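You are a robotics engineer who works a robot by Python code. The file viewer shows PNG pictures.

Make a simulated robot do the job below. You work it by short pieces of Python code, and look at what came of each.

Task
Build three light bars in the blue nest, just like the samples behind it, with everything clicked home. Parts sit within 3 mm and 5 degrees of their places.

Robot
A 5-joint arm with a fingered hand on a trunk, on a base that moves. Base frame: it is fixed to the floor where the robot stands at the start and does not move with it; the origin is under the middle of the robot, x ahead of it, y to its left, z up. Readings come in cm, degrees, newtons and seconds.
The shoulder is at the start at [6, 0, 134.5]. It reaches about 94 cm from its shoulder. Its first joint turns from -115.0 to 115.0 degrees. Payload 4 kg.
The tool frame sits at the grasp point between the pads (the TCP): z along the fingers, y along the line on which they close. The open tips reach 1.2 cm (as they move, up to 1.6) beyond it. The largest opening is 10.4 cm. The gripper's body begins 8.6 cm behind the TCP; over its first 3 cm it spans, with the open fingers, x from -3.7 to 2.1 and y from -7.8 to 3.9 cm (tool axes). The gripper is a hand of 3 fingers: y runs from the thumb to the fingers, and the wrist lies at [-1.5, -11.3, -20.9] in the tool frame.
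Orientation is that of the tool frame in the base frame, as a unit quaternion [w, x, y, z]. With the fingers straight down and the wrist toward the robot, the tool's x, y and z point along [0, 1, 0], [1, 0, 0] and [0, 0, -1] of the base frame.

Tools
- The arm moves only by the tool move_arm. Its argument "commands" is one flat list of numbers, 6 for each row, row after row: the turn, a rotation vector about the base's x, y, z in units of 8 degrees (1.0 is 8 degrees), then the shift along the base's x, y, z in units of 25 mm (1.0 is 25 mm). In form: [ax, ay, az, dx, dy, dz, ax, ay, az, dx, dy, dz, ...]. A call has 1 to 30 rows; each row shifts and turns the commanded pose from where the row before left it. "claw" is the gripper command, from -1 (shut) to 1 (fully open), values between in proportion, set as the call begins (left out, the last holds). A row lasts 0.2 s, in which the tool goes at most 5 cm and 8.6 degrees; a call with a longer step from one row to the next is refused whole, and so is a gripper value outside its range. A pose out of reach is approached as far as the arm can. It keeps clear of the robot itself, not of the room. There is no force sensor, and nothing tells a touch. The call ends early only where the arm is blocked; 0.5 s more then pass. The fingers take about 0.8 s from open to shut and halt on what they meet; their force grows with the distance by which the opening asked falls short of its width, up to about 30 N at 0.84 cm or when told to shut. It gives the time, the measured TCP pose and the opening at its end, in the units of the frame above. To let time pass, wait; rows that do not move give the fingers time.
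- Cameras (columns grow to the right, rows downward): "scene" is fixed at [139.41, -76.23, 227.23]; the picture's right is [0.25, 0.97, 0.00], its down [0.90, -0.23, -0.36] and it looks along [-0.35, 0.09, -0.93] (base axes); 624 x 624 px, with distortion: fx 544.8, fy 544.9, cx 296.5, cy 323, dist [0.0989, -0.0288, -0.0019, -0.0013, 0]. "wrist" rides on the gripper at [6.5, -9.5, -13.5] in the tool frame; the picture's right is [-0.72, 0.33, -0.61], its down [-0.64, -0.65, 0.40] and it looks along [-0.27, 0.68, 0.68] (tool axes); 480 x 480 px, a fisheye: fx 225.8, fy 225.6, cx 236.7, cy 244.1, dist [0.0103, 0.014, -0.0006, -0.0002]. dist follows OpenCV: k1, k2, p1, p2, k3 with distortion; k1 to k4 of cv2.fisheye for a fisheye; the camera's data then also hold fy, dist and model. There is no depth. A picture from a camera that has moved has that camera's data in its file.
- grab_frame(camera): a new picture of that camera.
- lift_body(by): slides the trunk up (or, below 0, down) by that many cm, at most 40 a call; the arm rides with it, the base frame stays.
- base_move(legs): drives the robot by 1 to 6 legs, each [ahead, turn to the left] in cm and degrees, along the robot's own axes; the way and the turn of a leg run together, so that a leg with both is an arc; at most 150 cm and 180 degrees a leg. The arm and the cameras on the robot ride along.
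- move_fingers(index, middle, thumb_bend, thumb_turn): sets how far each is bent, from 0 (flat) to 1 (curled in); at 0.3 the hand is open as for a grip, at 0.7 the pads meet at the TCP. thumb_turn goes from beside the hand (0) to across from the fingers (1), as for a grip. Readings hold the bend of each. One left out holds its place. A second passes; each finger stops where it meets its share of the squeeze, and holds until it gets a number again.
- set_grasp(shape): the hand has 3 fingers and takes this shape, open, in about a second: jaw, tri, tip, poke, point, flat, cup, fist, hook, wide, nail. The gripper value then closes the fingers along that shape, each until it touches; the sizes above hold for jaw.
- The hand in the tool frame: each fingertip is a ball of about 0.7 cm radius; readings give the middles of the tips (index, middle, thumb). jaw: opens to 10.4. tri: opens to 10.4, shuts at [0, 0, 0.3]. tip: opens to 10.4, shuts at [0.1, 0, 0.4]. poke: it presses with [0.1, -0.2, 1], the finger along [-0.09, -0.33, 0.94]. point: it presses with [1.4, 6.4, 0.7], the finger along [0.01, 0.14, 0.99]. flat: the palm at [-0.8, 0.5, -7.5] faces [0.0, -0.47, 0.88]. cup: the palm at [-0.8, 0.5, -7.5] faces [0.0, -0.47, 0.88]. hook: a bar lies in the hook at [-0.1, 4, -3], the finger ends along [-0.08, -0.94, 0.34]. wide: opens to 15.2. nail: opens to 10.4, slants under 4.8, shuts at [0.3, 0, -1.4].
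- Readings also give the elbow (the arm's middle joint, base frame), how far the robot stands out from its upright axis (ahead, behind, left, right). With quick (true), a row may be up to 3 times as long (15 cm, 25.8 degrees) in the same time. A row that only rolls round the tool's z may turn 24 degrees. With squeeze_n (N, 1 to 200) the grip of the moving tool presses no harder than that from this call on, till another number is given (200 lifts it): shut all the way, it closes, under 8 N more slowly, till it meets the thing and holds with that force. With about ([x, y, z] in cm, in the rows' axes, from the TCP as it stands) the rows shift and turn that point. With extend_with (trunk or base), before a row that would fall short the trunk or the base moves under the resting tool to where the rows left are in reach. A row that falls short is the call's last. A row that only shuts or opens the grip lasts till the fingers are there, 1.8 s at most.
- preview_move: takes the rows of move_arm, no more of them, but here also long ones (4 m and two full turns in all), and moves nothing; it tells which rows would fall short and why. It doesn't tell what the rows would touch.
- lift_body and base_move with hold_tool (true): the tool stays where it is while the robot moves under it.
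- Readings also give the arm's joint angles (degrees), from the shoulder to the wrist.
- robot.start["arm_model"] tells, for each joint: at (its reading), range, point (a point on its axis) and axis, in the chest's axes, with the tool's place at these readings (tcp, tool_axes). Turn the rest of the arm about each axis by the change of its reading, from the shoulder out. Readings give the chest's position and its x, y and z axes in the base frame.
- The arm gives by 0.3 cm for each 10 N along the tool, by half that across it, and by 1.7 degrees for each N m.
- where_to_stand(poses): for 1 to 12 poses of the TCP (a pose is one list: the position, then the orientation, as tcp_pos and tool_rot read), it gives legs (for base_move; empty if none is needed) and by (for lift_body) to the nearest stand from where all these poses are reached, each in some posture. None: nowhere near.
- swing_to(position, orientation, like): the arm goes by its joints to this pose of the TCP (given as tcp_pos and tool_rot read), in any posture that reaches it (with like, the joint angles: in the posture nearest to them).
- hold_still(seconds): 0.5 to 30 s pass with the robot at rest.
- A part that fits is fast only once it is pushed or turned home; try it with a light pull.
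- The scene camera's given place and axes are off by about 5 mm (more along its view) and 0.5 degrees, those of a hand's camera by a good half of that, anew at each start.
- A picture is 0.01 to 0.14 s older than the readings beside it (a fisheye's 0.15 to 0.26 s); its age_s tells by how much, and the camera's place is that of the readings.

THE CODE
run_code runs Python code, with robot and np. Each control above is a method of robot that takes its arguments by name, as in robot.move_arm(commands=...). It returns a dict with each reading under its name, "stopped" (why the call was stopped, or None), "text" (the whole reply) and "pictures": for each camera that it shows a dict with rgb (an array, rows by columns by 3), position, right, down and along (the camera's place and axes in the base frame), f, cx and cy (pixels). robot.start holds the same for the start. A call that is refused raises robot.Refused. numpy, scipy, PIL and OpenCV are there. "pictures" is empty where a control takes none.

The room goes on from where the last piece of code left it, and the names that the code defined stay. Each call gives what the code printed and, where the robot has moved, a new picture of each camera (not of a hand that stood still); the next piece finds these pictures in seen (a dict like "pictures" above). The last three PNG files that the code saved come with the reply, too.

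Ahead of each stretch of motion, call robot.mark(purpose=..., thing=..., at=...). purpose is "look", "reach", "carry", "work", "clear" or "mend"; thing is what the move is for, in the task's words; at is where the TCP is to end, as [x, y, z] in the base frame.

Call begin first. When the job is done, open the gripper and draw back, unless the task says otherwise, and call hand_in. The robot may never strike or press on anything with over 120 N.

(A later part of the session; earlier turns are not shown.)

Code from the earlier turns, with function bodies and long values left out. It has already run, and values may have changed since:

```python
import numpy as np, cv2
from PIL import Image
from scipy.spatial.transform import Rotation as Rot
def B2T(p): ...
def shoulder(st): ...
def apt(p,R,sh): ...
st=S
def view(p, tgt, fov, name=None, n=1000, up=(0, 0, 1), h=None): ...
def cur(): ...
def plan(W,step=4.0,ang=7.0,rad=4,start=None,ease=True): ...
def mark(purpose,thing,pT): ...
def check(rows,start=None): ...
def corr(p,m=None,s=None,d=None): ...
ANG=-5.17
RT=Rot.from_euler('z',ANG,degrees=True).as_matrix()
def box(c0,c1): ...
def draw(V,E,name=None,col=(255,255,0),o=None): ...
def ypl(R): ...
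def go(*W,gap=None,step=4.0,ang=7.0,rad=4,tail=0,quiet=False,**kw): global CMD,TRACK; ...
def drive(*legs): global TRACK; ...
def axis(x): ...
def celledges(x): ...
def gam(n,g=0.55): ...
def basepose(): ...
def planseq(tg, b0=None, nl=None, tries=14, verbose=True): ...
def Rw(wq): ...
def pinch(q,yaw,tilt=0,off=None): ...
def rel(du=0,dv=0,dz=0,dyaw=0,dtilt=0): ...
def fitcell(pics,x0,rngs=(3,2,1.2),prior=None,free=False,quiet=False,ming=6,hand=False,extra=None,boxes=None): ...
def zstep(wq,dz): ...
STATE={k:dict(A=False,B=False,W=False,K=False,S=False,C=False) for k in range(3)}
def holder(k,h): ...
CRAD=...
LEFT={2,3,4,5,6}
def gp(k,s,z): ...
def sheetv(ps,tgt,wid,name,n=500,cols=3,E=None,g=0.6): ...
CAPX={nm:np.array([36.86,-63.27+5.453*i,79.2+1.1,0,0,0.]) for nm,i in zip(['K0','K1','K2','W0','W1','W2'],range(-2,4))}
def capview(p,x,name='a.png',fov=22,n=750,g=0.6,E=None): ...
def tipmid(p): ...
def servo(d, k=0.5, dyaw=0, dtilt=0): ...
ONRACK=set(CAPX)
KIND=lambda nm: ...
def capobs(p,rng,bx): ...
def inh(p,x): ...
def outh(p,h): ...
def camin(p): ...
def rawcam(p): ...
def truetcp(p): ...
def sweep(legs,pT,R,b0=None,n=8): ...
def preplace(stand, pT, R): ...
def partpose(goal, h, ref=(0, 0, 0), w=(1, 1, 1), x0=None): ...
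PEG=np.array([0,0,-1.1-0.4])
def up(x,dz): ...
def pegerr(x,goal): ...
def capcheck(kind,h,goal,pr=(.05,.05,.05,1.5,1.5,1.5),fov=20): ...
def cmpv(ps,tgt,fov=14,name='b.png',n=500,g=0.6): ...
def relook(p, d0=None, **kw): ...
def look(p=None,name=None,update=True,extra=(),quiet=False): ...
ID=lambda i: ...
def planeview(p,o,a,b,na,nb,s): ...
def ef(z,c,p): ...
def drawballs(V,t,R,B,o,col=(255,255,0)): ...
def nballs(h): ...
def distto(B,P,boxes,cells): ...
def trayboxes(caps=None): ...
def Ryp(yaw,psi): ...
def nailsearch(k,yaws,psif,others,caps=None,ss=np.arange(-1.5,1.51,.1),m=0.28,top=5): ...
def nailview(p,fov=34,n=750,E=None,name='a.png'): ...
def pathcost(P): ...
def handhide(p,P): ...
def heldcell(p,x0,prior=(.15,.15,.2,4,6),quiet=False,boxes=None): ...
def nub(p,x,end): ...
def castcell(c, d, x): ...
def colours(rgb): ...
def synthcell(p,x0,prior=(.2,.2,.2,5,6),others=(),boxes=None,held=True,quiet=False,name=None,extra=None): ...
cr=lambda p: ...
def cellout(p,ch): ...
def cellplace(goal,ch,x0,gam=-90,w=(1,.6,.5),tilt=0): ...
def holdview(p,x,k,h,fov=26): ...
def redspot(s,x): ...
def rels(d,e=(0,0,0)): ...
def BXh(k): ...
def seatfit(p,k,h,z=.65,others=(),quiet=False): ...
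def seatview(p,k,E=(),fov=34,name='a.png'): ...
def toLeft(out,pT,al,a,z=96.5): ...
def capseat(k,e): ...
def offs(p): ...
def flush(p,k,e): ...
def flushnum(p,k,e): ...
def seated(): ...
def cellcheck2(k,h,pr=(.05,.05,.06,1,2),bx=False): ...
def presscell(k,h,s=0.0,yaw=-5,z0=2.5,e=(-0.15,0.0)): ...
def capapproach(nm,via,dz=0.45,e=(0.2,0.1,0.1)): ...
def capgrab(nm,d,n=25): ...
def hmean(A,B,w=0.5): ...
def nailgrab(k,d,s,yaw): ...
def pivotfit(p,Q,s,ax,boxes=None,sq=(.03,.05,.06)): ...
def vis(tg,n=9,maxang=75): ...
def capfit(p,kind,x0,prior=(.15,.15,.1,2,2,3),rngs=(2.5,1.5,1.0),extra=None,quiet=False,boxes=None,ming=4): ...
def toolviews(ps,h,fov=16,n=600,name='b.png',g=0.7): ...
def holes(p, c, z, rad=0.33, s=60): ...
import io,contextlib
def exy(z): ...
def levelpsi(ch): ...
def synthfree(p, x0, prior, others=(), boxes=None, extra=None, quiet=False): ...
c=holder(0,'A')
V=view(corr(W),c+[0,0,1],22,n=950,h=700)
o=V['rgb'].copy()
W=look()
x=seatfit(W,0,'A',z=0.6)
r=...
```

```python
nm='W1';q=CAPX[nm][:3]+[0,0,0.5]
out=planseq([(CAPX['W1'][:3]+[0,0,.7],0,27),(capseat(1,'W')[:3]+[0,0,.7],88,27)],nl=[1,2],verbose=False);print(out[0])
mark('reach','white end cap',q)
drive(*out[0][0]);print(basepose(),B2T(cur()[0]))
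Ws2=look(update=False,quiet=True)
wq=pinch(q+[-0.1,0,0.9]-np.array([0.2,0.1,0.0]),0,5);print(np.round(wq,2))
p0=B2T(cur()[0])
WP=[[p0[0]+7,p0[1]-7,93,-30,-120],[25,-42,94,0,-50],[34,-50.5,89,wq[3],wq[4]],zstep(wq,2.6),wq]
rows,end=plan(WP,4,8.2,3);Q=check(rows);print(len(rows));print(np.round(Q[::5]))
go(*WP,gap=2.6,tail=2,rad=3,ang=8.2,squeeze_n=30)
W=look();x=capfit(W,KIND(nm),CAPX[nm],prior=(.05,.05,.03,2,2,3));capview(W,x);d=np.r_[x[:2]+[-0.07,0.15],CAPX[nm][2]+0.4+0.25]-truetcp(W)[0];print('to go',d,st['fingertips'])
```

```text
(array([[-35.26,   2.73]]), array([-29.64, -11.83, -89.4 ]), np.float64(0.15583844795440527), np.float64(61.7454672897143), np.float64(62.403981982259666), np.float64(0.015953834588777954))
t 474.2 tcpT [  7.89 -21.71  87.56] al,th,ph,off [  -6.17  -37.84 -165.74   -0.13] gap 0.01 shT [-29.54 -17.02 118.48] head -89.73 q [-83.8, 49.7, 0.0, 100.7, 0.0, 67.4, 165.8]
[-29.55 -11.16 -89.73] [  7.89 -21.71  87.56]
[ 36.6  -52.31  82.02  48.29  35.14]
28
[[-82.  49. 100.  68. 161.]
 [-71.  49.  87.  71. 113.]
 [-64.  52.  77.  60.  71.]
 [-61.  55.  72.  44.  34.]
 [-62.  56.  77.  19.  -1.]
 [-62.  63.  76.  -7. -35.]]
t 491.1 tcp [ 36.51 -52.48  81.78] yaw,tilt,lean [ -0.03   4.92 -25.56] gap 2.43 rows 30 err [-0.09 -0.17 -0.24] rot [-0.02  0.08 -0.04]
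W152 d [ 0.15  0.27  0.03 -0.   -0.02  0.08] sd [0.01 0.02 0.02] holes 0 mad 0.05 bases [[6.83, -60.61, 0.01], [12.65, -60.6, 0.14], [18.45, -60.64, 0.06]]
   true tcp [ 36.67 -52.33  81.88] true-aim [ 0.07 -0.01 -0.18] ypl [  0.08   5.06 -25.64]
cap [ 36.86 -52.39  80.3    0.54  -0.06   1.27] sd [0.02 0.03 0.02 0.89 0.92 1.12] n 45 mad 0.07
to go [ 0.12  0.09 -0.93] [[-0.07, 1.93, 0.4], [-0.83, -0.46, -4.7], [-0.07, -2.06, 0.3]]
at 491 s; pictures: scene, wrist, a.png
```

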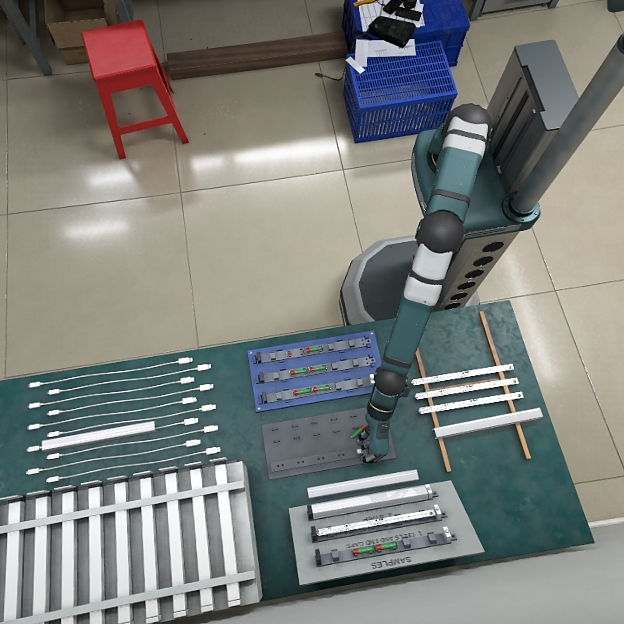

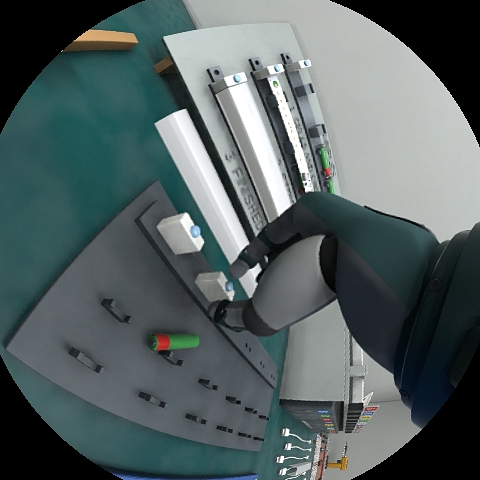

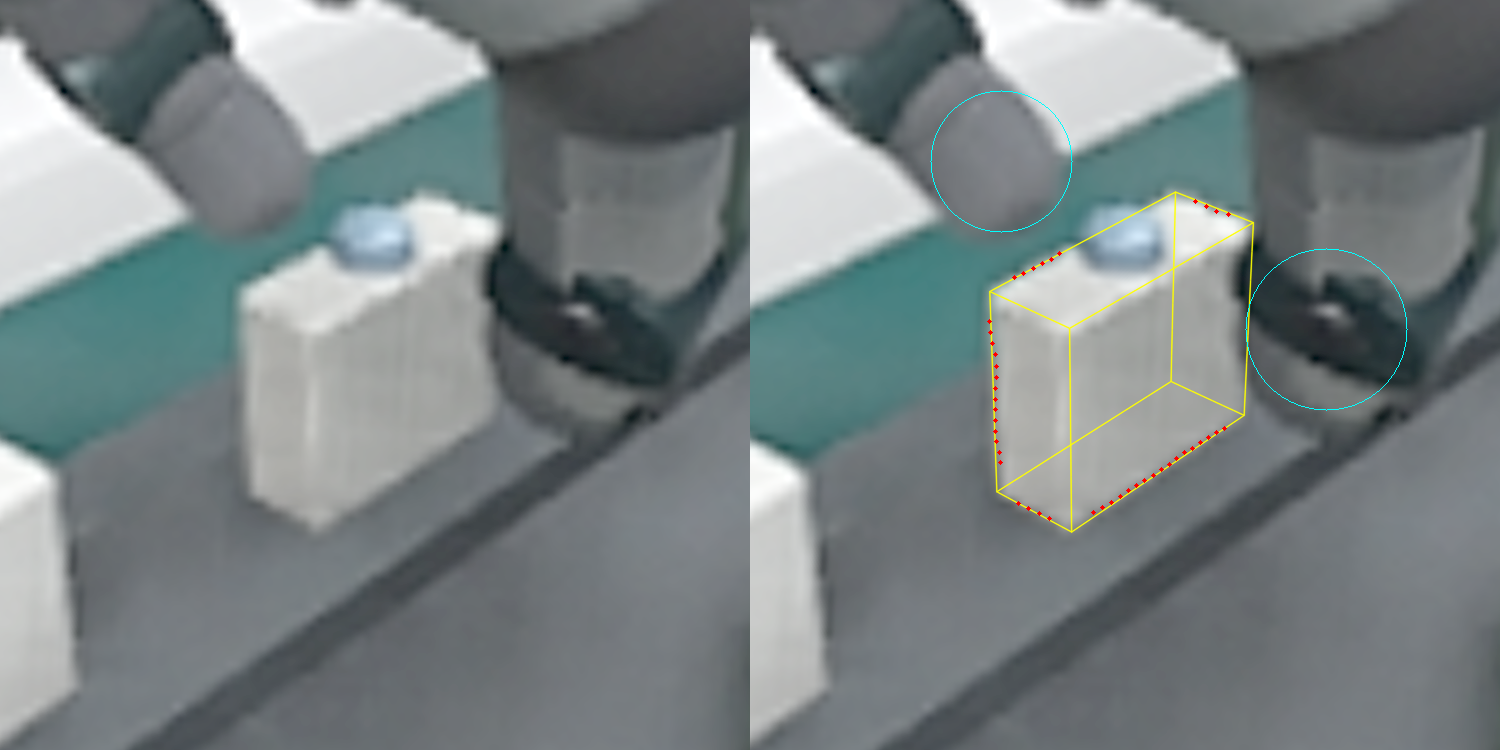

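```python
W,x,H0=capgrab(nm,d+[0,0,-0.05]);P0=W
ONRACK.discard(nm);k=1
a=apt(*cur(),shoulder(st));psi=ypl(cur()[1])[0]-(a[0]-ANG);print(a,psi,x)
pT=capseat(k,'W')[:3]+[0,0,.7]
for nl in ([2,0],[2,1]):
    out=planseq([(pT,88,psi),(gp(5,-1.35,80.9),43,3)],nl=nl)
    q,S_=toLeft(out,pT,88-psi,a)
```

```text
t 492.0 tcp [ 36.69 -52.19  80.75] yaw,tilt,lean [ -0.03   4.99 -25.32] gap 2.43 rows 2 err [-0.03  0.04 -0.33] rot [-0.05  0.01 -0.03]
t 493.7 tcp [ 36.66 -52.22  80.75] [ -0.03   4.99 -25.32] gap 0.45 bend [0.69, 0.97, 0.67, 1.0] tips [[0.12, 0.81, 0.42], [-0.87, -0.34, -5.43], [0.07, -0.95, 0.18]]
W153 d [ 0.22  0.08  0.04 -0.01 -0.03  0.04] sd [0.01 0.02 0.02] holes 0 mad 0.06 bases [[6.83, -60.61, 0.01], [12.65, -60.6, 0.14], [18.45, -60.64, 0.06]]
   true tcp [ 36.88 -52.11  80.88] true-aim [ 0.15  0.13 -0.19] ypl [  0.07   4.94 -25.28]
cap [ 36.92 -52.36  80.41   0.42   1.61   0.34] sd [0.03 0.03 0.03 1.09 1.2  1.89] n 31 mad 0.13
tips [-0.08  0.21  0.16] in hand [-0.02 -0.    0.54]
[-32.4   48.18  34.82  -0.06] 27.19620957904086 [ 36.92 -52.36  80.41   0.42   1.61   0.34]
cost 99.1
  legs [[62.3, -3.2], [22.5, 63.9]] stand [-21.07 -92.14 -29.35] al 61 off 0.07 s 43.9 q 90 pen 0.02
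  legs [] stand [-21.07 -92.14 -29.35] al 40 off -0.08 s 52.4 q 69 pen 0.00
[ 27.5  -17.74  96.5 ] max u 27.6 [ 5.62 18.02 12.25]
cost 96.6
  legs [[58.6, 1.8], [20.9, 60.7]] stand [-18.02 -86.62 -27.46] al 61 off 0.04 s 37.4 q 88 pen 0.02
  legs [[2.4, -1.4]] stand [-15.88 -87.76 -28.85] al 40 off -0.11 s 45.6 q 69 pen 0.01
[ 20.95 -19.44  96.5 ] max u 23.1 [11.02 21.83 12.25]
at 494 s; pictures: scene, wrist, a.png
```

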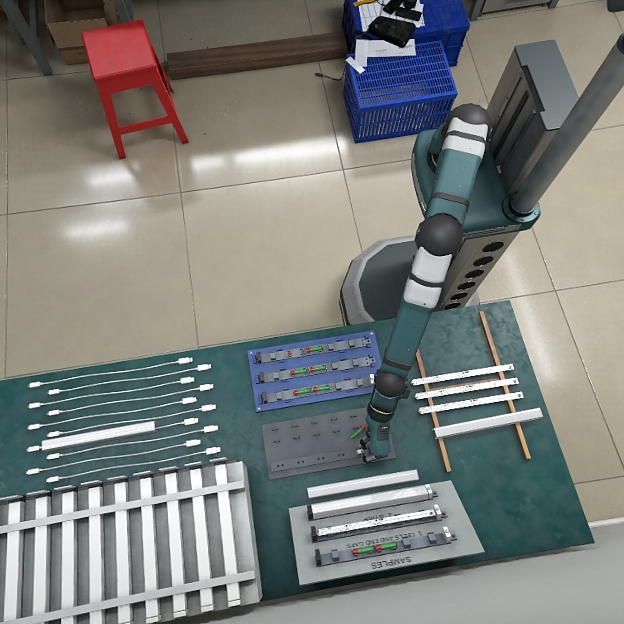

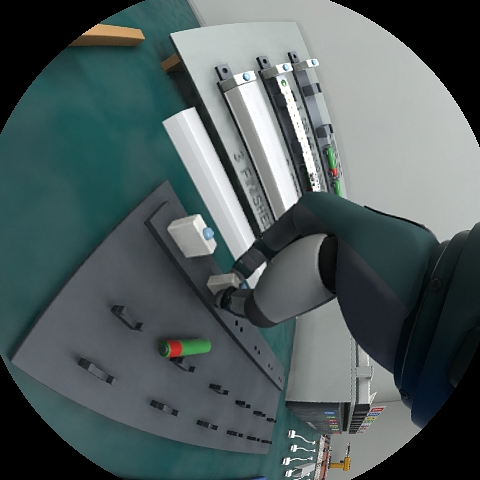

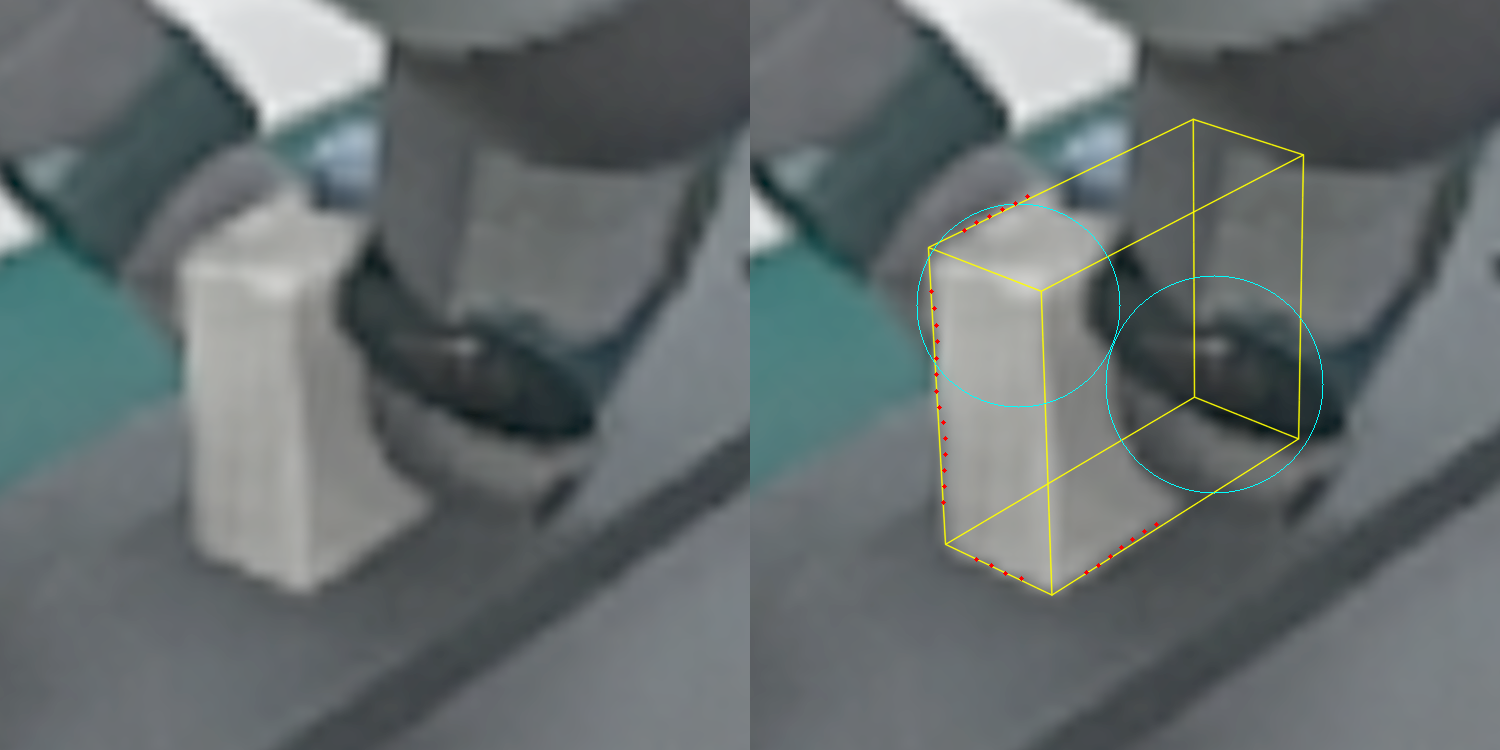

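```python
out=planseq([(pT,88,psi),(gp(5,-1.35,80.9),43,3)],nl=[2,0],verbose=False)
q,S_=toLeft(out,pT,88-psi,a)
mark('carry','white end cap',pT)
w1=rel(0,0,1.1)
go(w1,step=0.6,quiet=True)
go(zstep(w1,6),[(q[0]+w1[0])/2+2,(q[1]+w1[1])/2,94,a[1],a[2]],list(q)+[a[1],a[2]],rad=5)
drive(*out[0][0]);print(basepose(),B2T(cur()[0]),ypl(cur()[1]),st['finger_gap'])
W1_=look(update=False);x=capfit(W1_,'white',outh(W1_,H0),prior=(.05,.05,.05,2,2,2));H1=inh(W1_,x);print(H0[0],H1[0],np.degrees(Rot.from_matrix(H1[1]@H0[1].T).as_rotvec()))
toolviews([P0,W1_],H0)
wq=partpose(up(capseat(k,'W'),0.95),hmean(H0,H1),PEG);print(np.round(wq,2),partpose.err,ypl(RT@Rw(wq)))
```

```text
[ 27.5  -17.74  96.5 ] max u 27.6 [ 5.62 18.02 12.25]
t 497.7 tcp [ 27.4  -17.96  96.35] yaw,tilt,lean [ 27.28   4.97 -25.29] gap 0.45 rows 12 err [-0.1  -0.22 -0.15] rot [-0.03  0.03 -0.29]
t 503.8 tcpT [ 13.34 -44.07  96.36] al,th,ph,off [60.04 48.08 34.72  0.02] gap 0.46 shT [-15.81 -93.1  118.49] head -30.13 q [-90.1, 33.8, 0.0, 118.4, 0.0, -20.3, -34.8]
[-20.99 -89.98 -30.13] [ 13.34 -44.07  96.36] [ 87.22   4.96 -25.16] 0.46
W154 d [-0.1  -0.    0.16  0.11 -0.08 -0.22] sd [0.02 0.04 0.04] holes 6 mad 0.06 bases [[6.86, -60.51, 0.02], [12.66, -60.53, 0.15], [18.44, -60.64, 0.09]]
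   true tcp [ 13.2  -44.08  96.61] true-aim [-0.06  0.14  0.18] ypl [ 87.17   5.03 -25.3 ]
cap [ 13.4  -44.04  96.12   0.16   2.8   86.96] sd [0.03 0.03 0.03 1.06 1.47 1.72] n 27 mad 0.09
[-0.02 -0.    0.54] [0.03 0.01 0.53] [0.46 1.4  0.46]
[ 12.34 -45.66  82.01  50.14  36.78] [-0.62 -1.08 -1.35] [ 88.99   6.05 -27.53]
at 504 s; pictures: scene, wrist, b.png
```

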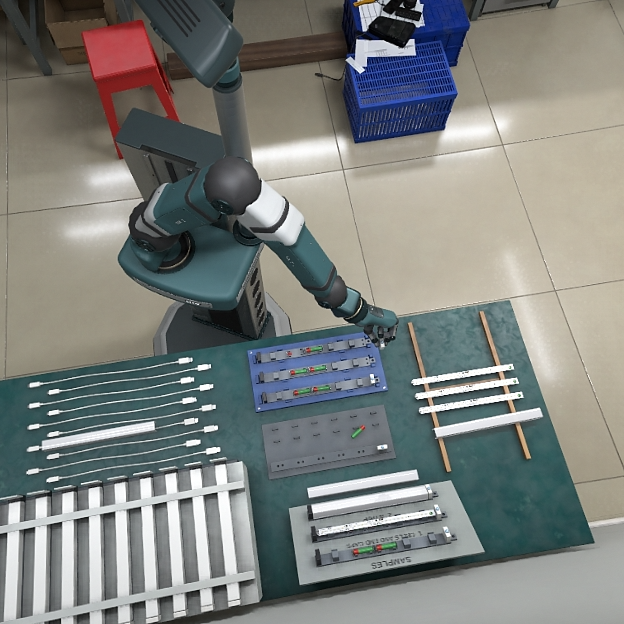

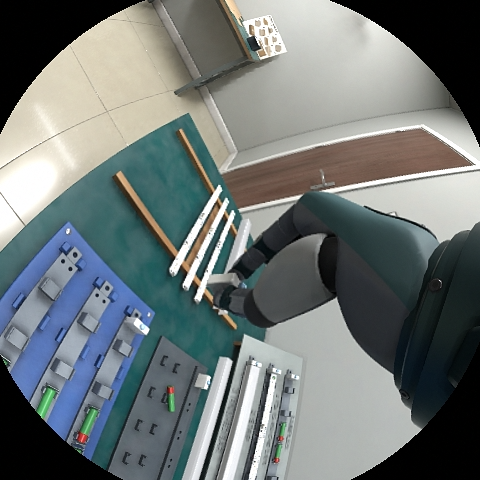

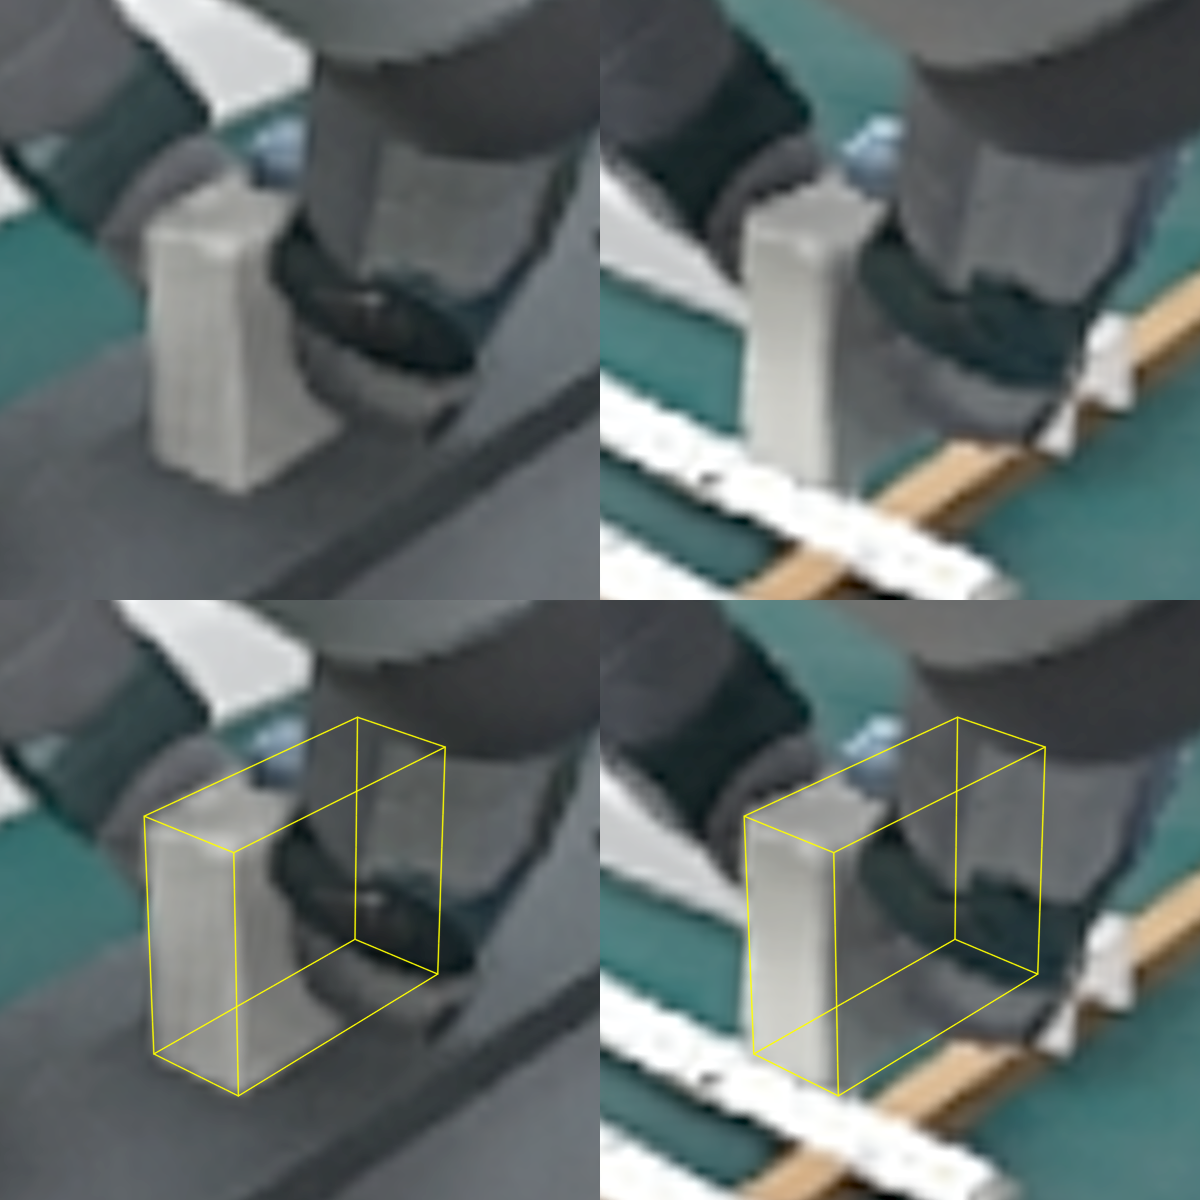

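```python
H1=hmean(H0,H1,0.7)
wq=partpose(up(capseat(k,'W'),0.85)+[-0.1,-0.05,0,0,0,0],H1,PEG);print(np.round(wq,2),partpose.err,ypl(RT@Rw(wq)))
go(zstep(wq,3.5),wq,tail=2,rad=2,step=3.5)
STATE[k]['W']=True
W,x,e=capcheck('white',H1,lambda:capseat(k,'W'),pr=(.04,.04,.04,1.5,1.5,1.5),fov=18);print(pegerr(outh(W,H1),capseat(k,'W')))
g=capseat(k,'W');print('holes',holes(W,[g[:2]+[-.6,0],g[:2]+[.6,0]],79.43)-g[:2],holes(W1_,[g[:2]+[-.6,0],g[:2]+[.6,0]],79.43)-g[:2])
```

```text
[ 12.25 -45.72  81.92  50.32  36.97] [-0.57 -1.   -1.26] [ 89.2    6.13 -27.74]
t 506.2 tcp [ 12.26 -45.8   81.74] yaw,tilt,lean [ 89.22   6.09 -27.78] gap 0.46 rows 8 err [ 0.   -0.08 -0.18] rot [-0.04 -0.04  0.02]
W155 d [-0.01  0.07 -0.15  0.    0.01 -0.14] sd [0.01 0.02 0.01] holes 3 mad 0.11 bases [[6.85, -60.54, 0.03], [12.64, -60.62, 0.22], [18.4, -60.65, 0.12]]
   true tcp [ 12.25 -45.61  81.71] true-aim [ 0.01  0.11 -0.2 ] ypl [ 89.07   6.08 -27.83]
cap [ 12.45 -45.55  81.22  -0.58   0.4   88.23] sd [0.03 0.03 0.02 0.92 1.37 1.37] n 24 mad 0.12
peg err [-0.14  0.07  0.23] rot [-0.63 -0.11 -1.95] moved in hand [ 0.04  0.01 -0.  ] gap 0.46
(array([-0.08,  0.06,  0.24]), array([-0.62, -1.09, -1.43]))
holes [[-0.65  0.05]
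 [ 0.63  0.04]] [[-0.59  0.07]
 [ 0.62  0.07]]
at 506 s; pictures: scene, wrist, a.png
```

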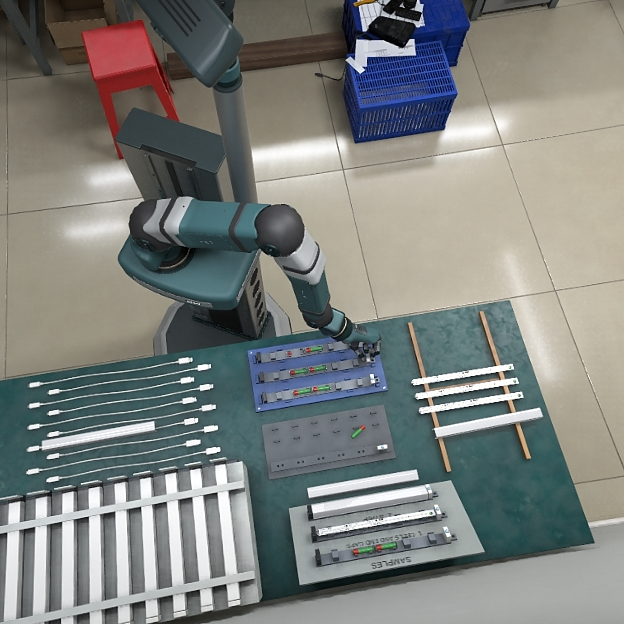

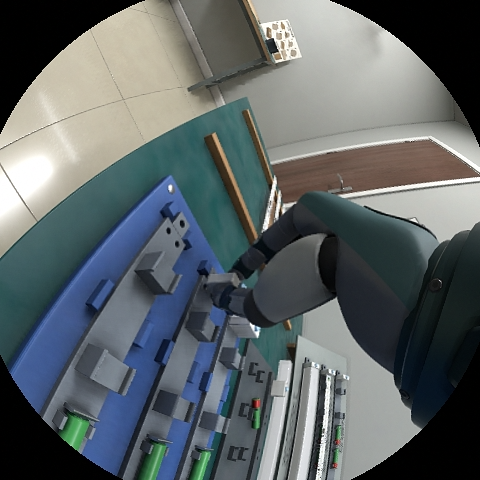

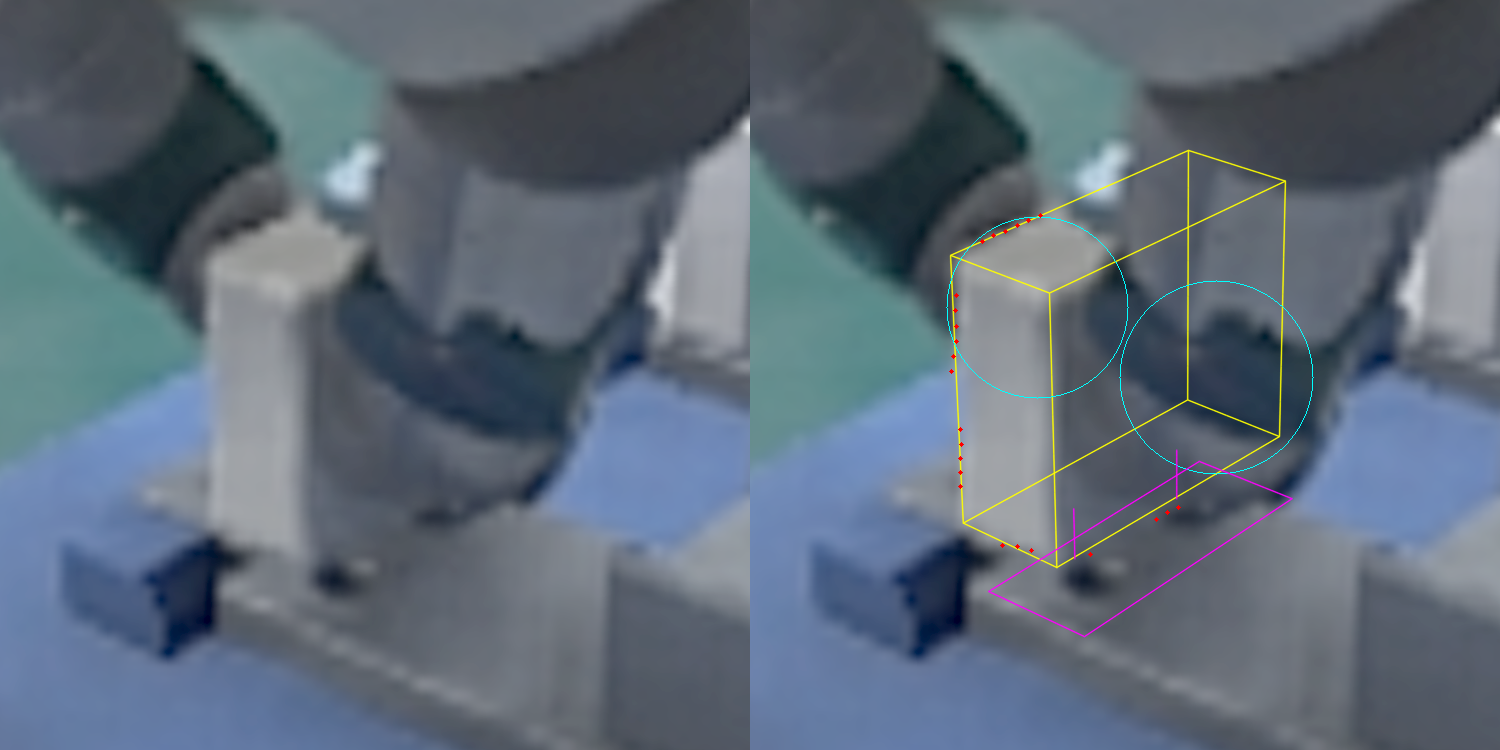

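```python
w1=rel(0.21,-0.01,-0.08);go(w1,zstep(w1,-0.45),step=0.2,rad=0.1,tail=2)
W,x,e=capcheck('white',H1,lambda:capseat(k,'W'),pr=(.04,.04,.06,1.5,1.5,1.5),fov=18);print(pegerr(outh(W,H1),capseat(k,'W')))
```

```text
t 507.8 tcp [ 12.45 -45.64  81.33] yaw,tilt,lean [ 89.12   6.12 -27.89] gap 0.46 rows 7 err [-0.    0.09 -0.05] rot [-0.01  0.1  -0.07]
W156 d [-0.03  0.07 -0.12 -0.05 -0.09 -0.04] sd [0.01 0.01 0.01] holes 3 mad 0.11 bases [[6.85, -60.53, 0.02], [12.63, -60.6, 0.26], [18.39, -60.65, 0.12]]
   true tcp [ 12.51 -45.6   81.42] true-aim [0.06 0.14 0.04] ypl [ 88.97   6.03 -27.92]
cap [ 12.72 -45.52  80.94  -0.49  -0.24  88.66] sd [0.03 0.03 0.02 0.86 1.2  1.28] n 28 mad 0.06
peg err [ 0.15  0.11 -0.05] rot [-0.16 -0.46 -1.56] moved in hand [ 0.03  0.02 -0.01] gap 0.46
(array([ 0.19,  0.07, -0.04]), array([-0.67, -1.18, -1.59]))
at 508 s; pictures: scene, wrist, a.png
```

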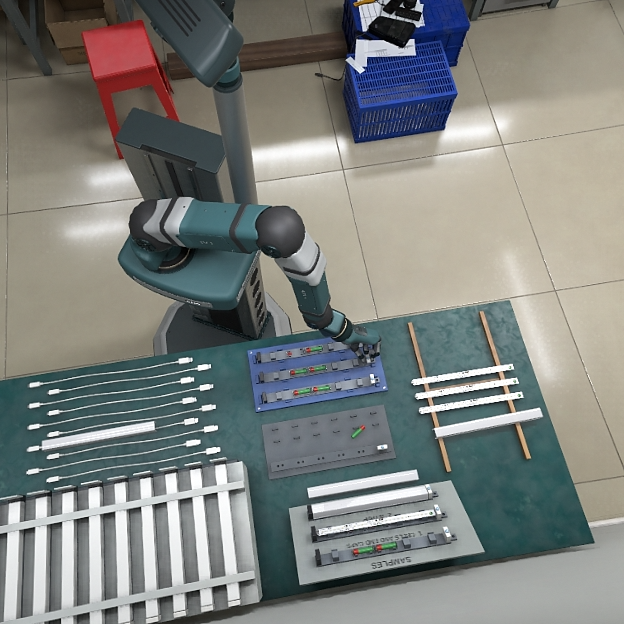

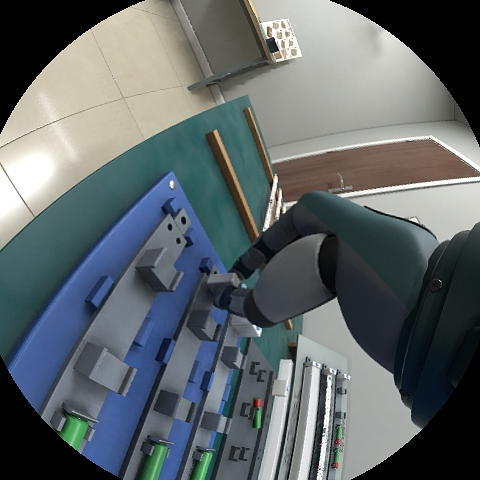

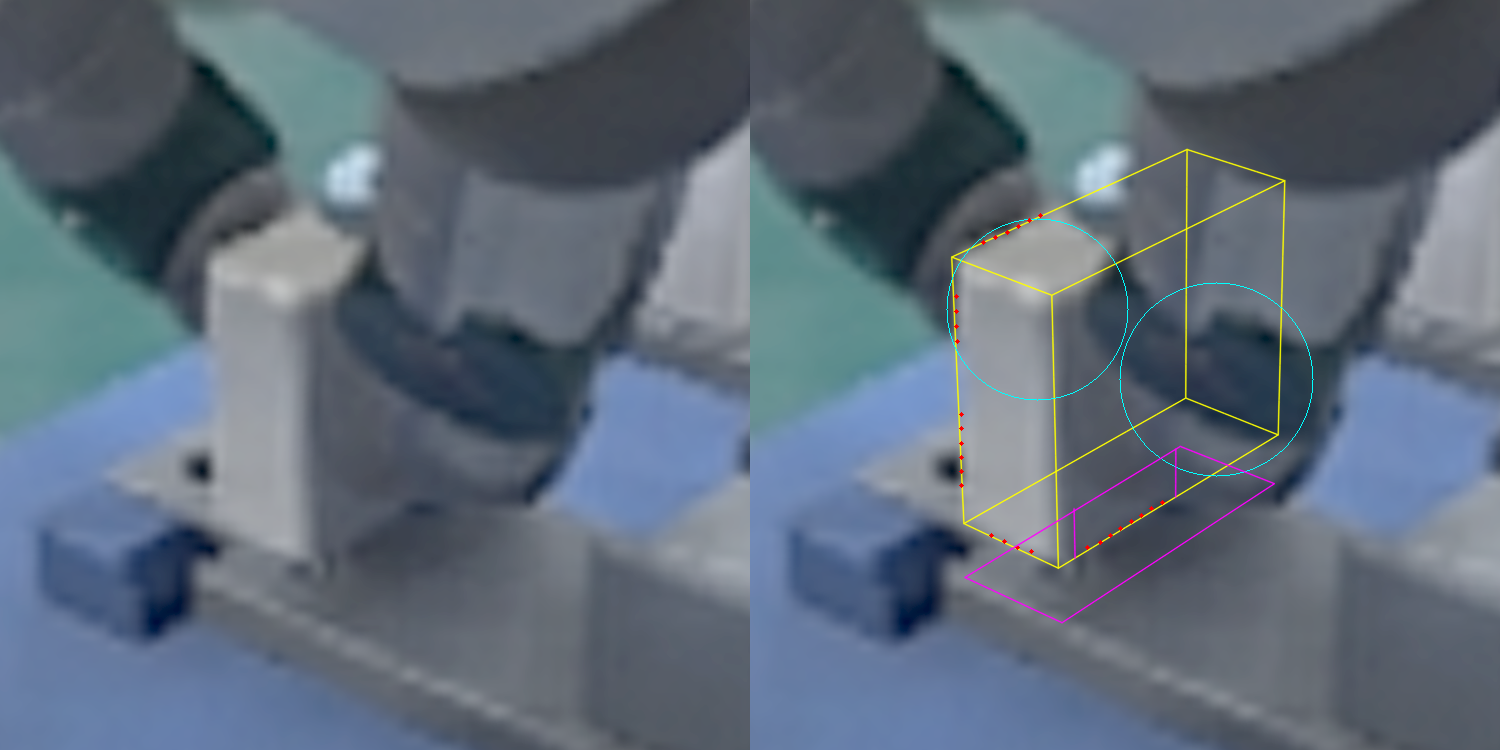

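```python
w1=rel(-0.16,-0.05,0.0);go(w1,zstep(w1,-0.15),step=0.2,rad=0.05,tail=2)
W,x,e=capcheck('white',H1,lambda:capseat(k,'W'),pr=(.04,.04,.06,1.5,1.5,1.5),fov=18);print(pegerr(outh(W,H1),capseat(k,'W')))
```

```text
t 508.9 tcp [ 12.25 -45.61  81.31] yaw,tilt,lean [ 89.22   6.09 -27.78] gap 0.46 rows 5 err [-0.04  0.17  0.07] rot [-0.04  0.06  0.03]
W157 d [-0.08  0.1  -0.   -0.06 -0.06 -0.07] sd [0.01 0.01 0.01] holes 3 mad 0.10 bases [[6.85, -60.53, 0.03], [12.62, -60.6, 0.32], [18.39, -60.65, 0.12]]
   true tcp [ 12.36 -45.64  81.31] true-aim [0.06 0.15 0.08] ypl [ 89.08   6.11 -27.91]
cap [ 12.58 -45.57  80.85  -0.47  -0.32  88.58] sd [0.03 0.03 0.02 0.87 1.22 1.3 ] n 27 mad 0.10
peg err [ 0.04  0.06 -0.14] rot [-0.09 -0.51 -1.69] moved in hand [ 0.01  0.02 -0.02] gap 0.46
(array([ 0.07,  0.03, -0.16]), array([-0.59, -1.17, -1.53]))
at 509 s; pictures: scene, wrist, a.png
```

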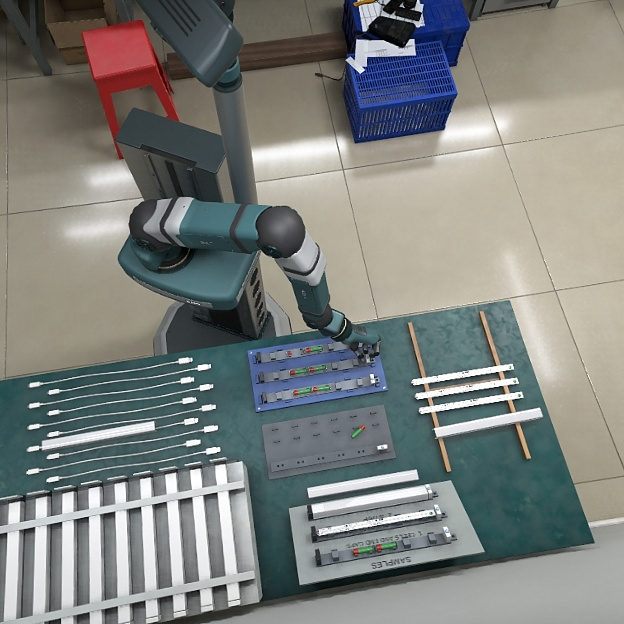

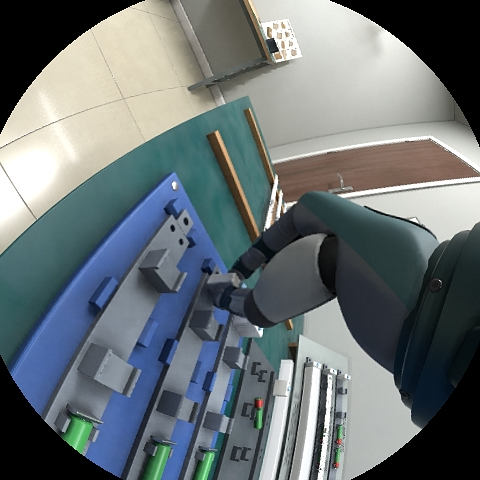

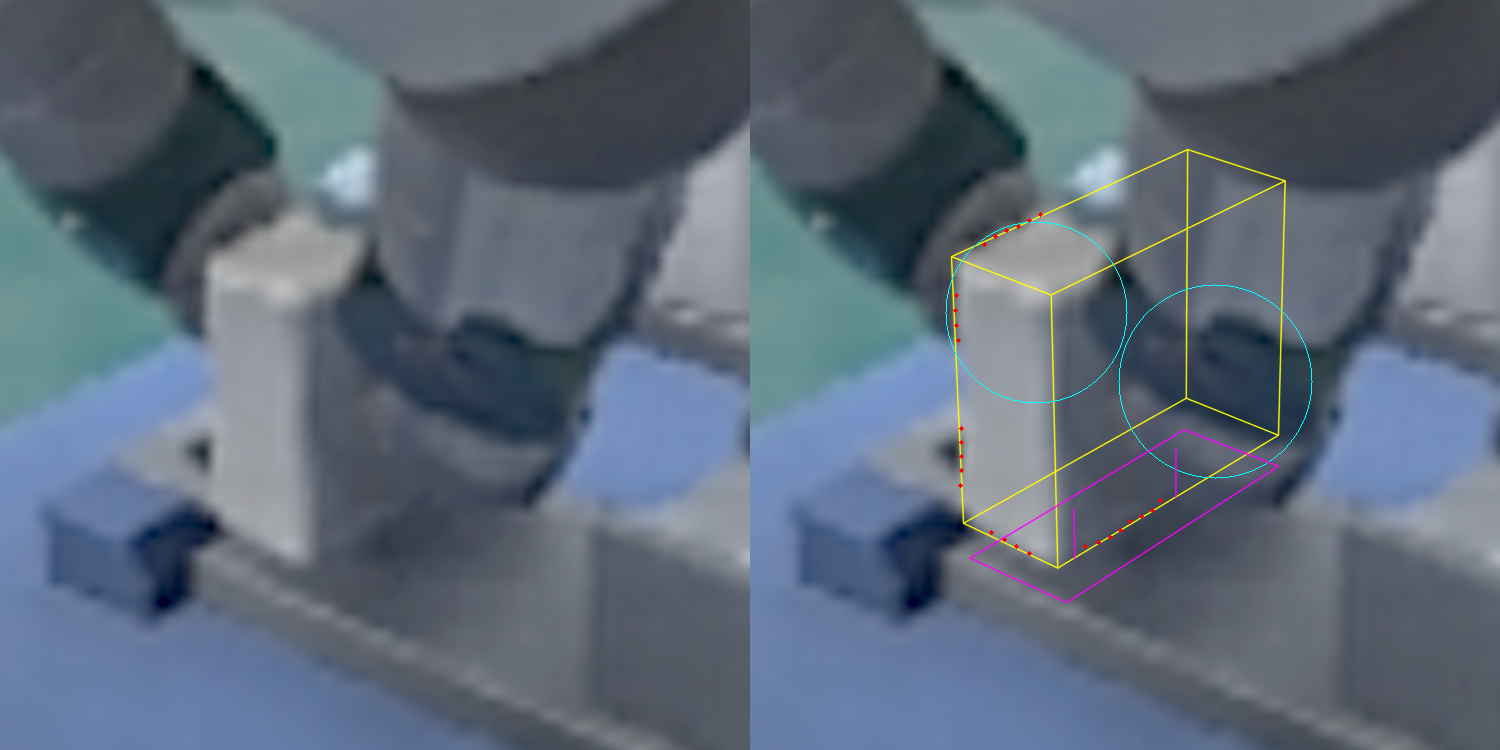

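```python
mark('work','white end cap',capseat(k,'W')[:3]+[0,0,.3])
go(rel(0,0,-0.3),step=0.3,tail=2)
W,x,e=capcheck('white',H1,lambda:capseat(k,'W'),pr=(.04,.04,.08,1.5,1.5,1.5),fov=18)
if e[2]<-0.3:
    go(rel(0,0,-1.25),step=0.4,tail=1)
    Wp,x,e=capcheck('white',H1,lambda:capseat(k,'W'),pr=(.08,.06,.2,1.5,1.5,1.5),fov=18)
    go(rel(0,0,1.65),step=0.6,tail=2)
    W=look(update=False);x=capfit(W,'white',outh(W,inh(Wp,x)),prior=(.08,.06,.2,1.5,1.5,1.5));print(pegerr(x,capseat(k,'W')))
    cmpv([Wp,W],capseat(k,'W')[:3]+[-.5,-.5,-.8],fov=22,n=850)
```

```text
t 510.0 tcp [ 12.42 -45.85  81.06] yaw,tilt,lean [ 89.15   6.23 -28.  ] gap 0.46 rows 5 err [ 0.12 -0.06  0.13] rot [ 0.1  -0.14 -0.06]
W158 d [-0.09  0.14  0.06 -0.   -0.06 -0.04] sd [0.01 0.01 0.01] holes 3 mad 0.11 bases [[6.85, -60.53, 0.01], [12.61, -60.64, 0.37], [18.38, -60.65, 0.14]]
   true tcp [ 12.36 -45.67  81.01] true-aim [0.05 0.12 0.08] ypl [ 89.06   6.14 -27.93]
cap [ 12.59 -45.6   80.58  -0.59  -0.52  88.46] sd [0.03 0.03 0.03 0.9  1.3  1.35] n 27 mad 0.11
peg err [ 0.07  0.05 -0.41] rot [-0.04 -0.71 -1.86] moved in hand [-0.02  0.02 -0.04] gap 0.46
t 511.4 tcp [ 12.32 -45.81  80.76] yaw,tilt,lean [ 89.05   6.75 -28.21] gap 0.44 rows 6 err [ 0.02 -0.02  1.09] rot [ 0.61 -0.37 -0.19]
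W159 d [ 0.    0.05 -0.05  0.04 -0.13 -0.11] sd [0.01 0.01 0.01] holes 3 mad 0.11 bases [[6.85, -60.54, 0.04], [12.62, -60.64, 0.39], [18.38, -60.65, 0.13]]
   true tcp [ 12.36 -45.7   80.74] true-aim [0.05 0.1  1.06] ypl [ 89.01   6.66 -28.2 ]
cap [ 12.59 -45.63  80.35   0.04  -1.07  88.55] sd [0.05 0.05 0.05 0.98 1.48 1.47] n 17 mad 0.18
peg err [ 0.09  0.05 -0.64] rot [ 0.71 -0.66 -1.8 ] moved in hand [-0.04  0.02 -0.08] gap 0.44
t 512.7 tcp [ 12.41 -45.68  81.47] yaw,tilt,lean [ 89.04   6.26 -27.99] gap 0.45 rows 6 err [0.1  0.11 0.14] rot [ 0.13  0.01 -0.16]
W160 d [-0.08 -0.   -0.01  0.01 -0.08 -0.13] sd [0.01 0.01 0.01] holes 3 mad 0.11 bases [[6.86, -60.53, 0.08], [12.62, -60.7, 0.36], [18.38, -60.65, 0.13]]
   true tcp [ 12.41 -45.69  81.3 ] true-aim [ 0.1   0.1  -0.03] ypl [ 89.06   6.15 -27.99]
cap [ 12.64 -45.61  80.96   0.21  -0.6   88.3 ] sd [0.04 0.04 0.04 0.86 1.32 1.38] n 28 mad 0.09
(array([ 0.12,  0.07, -0.03]), array([ 0.51, -0.25, -2.06]))
at 513 s; pictures: scene, wrist, a.png, b.png
```

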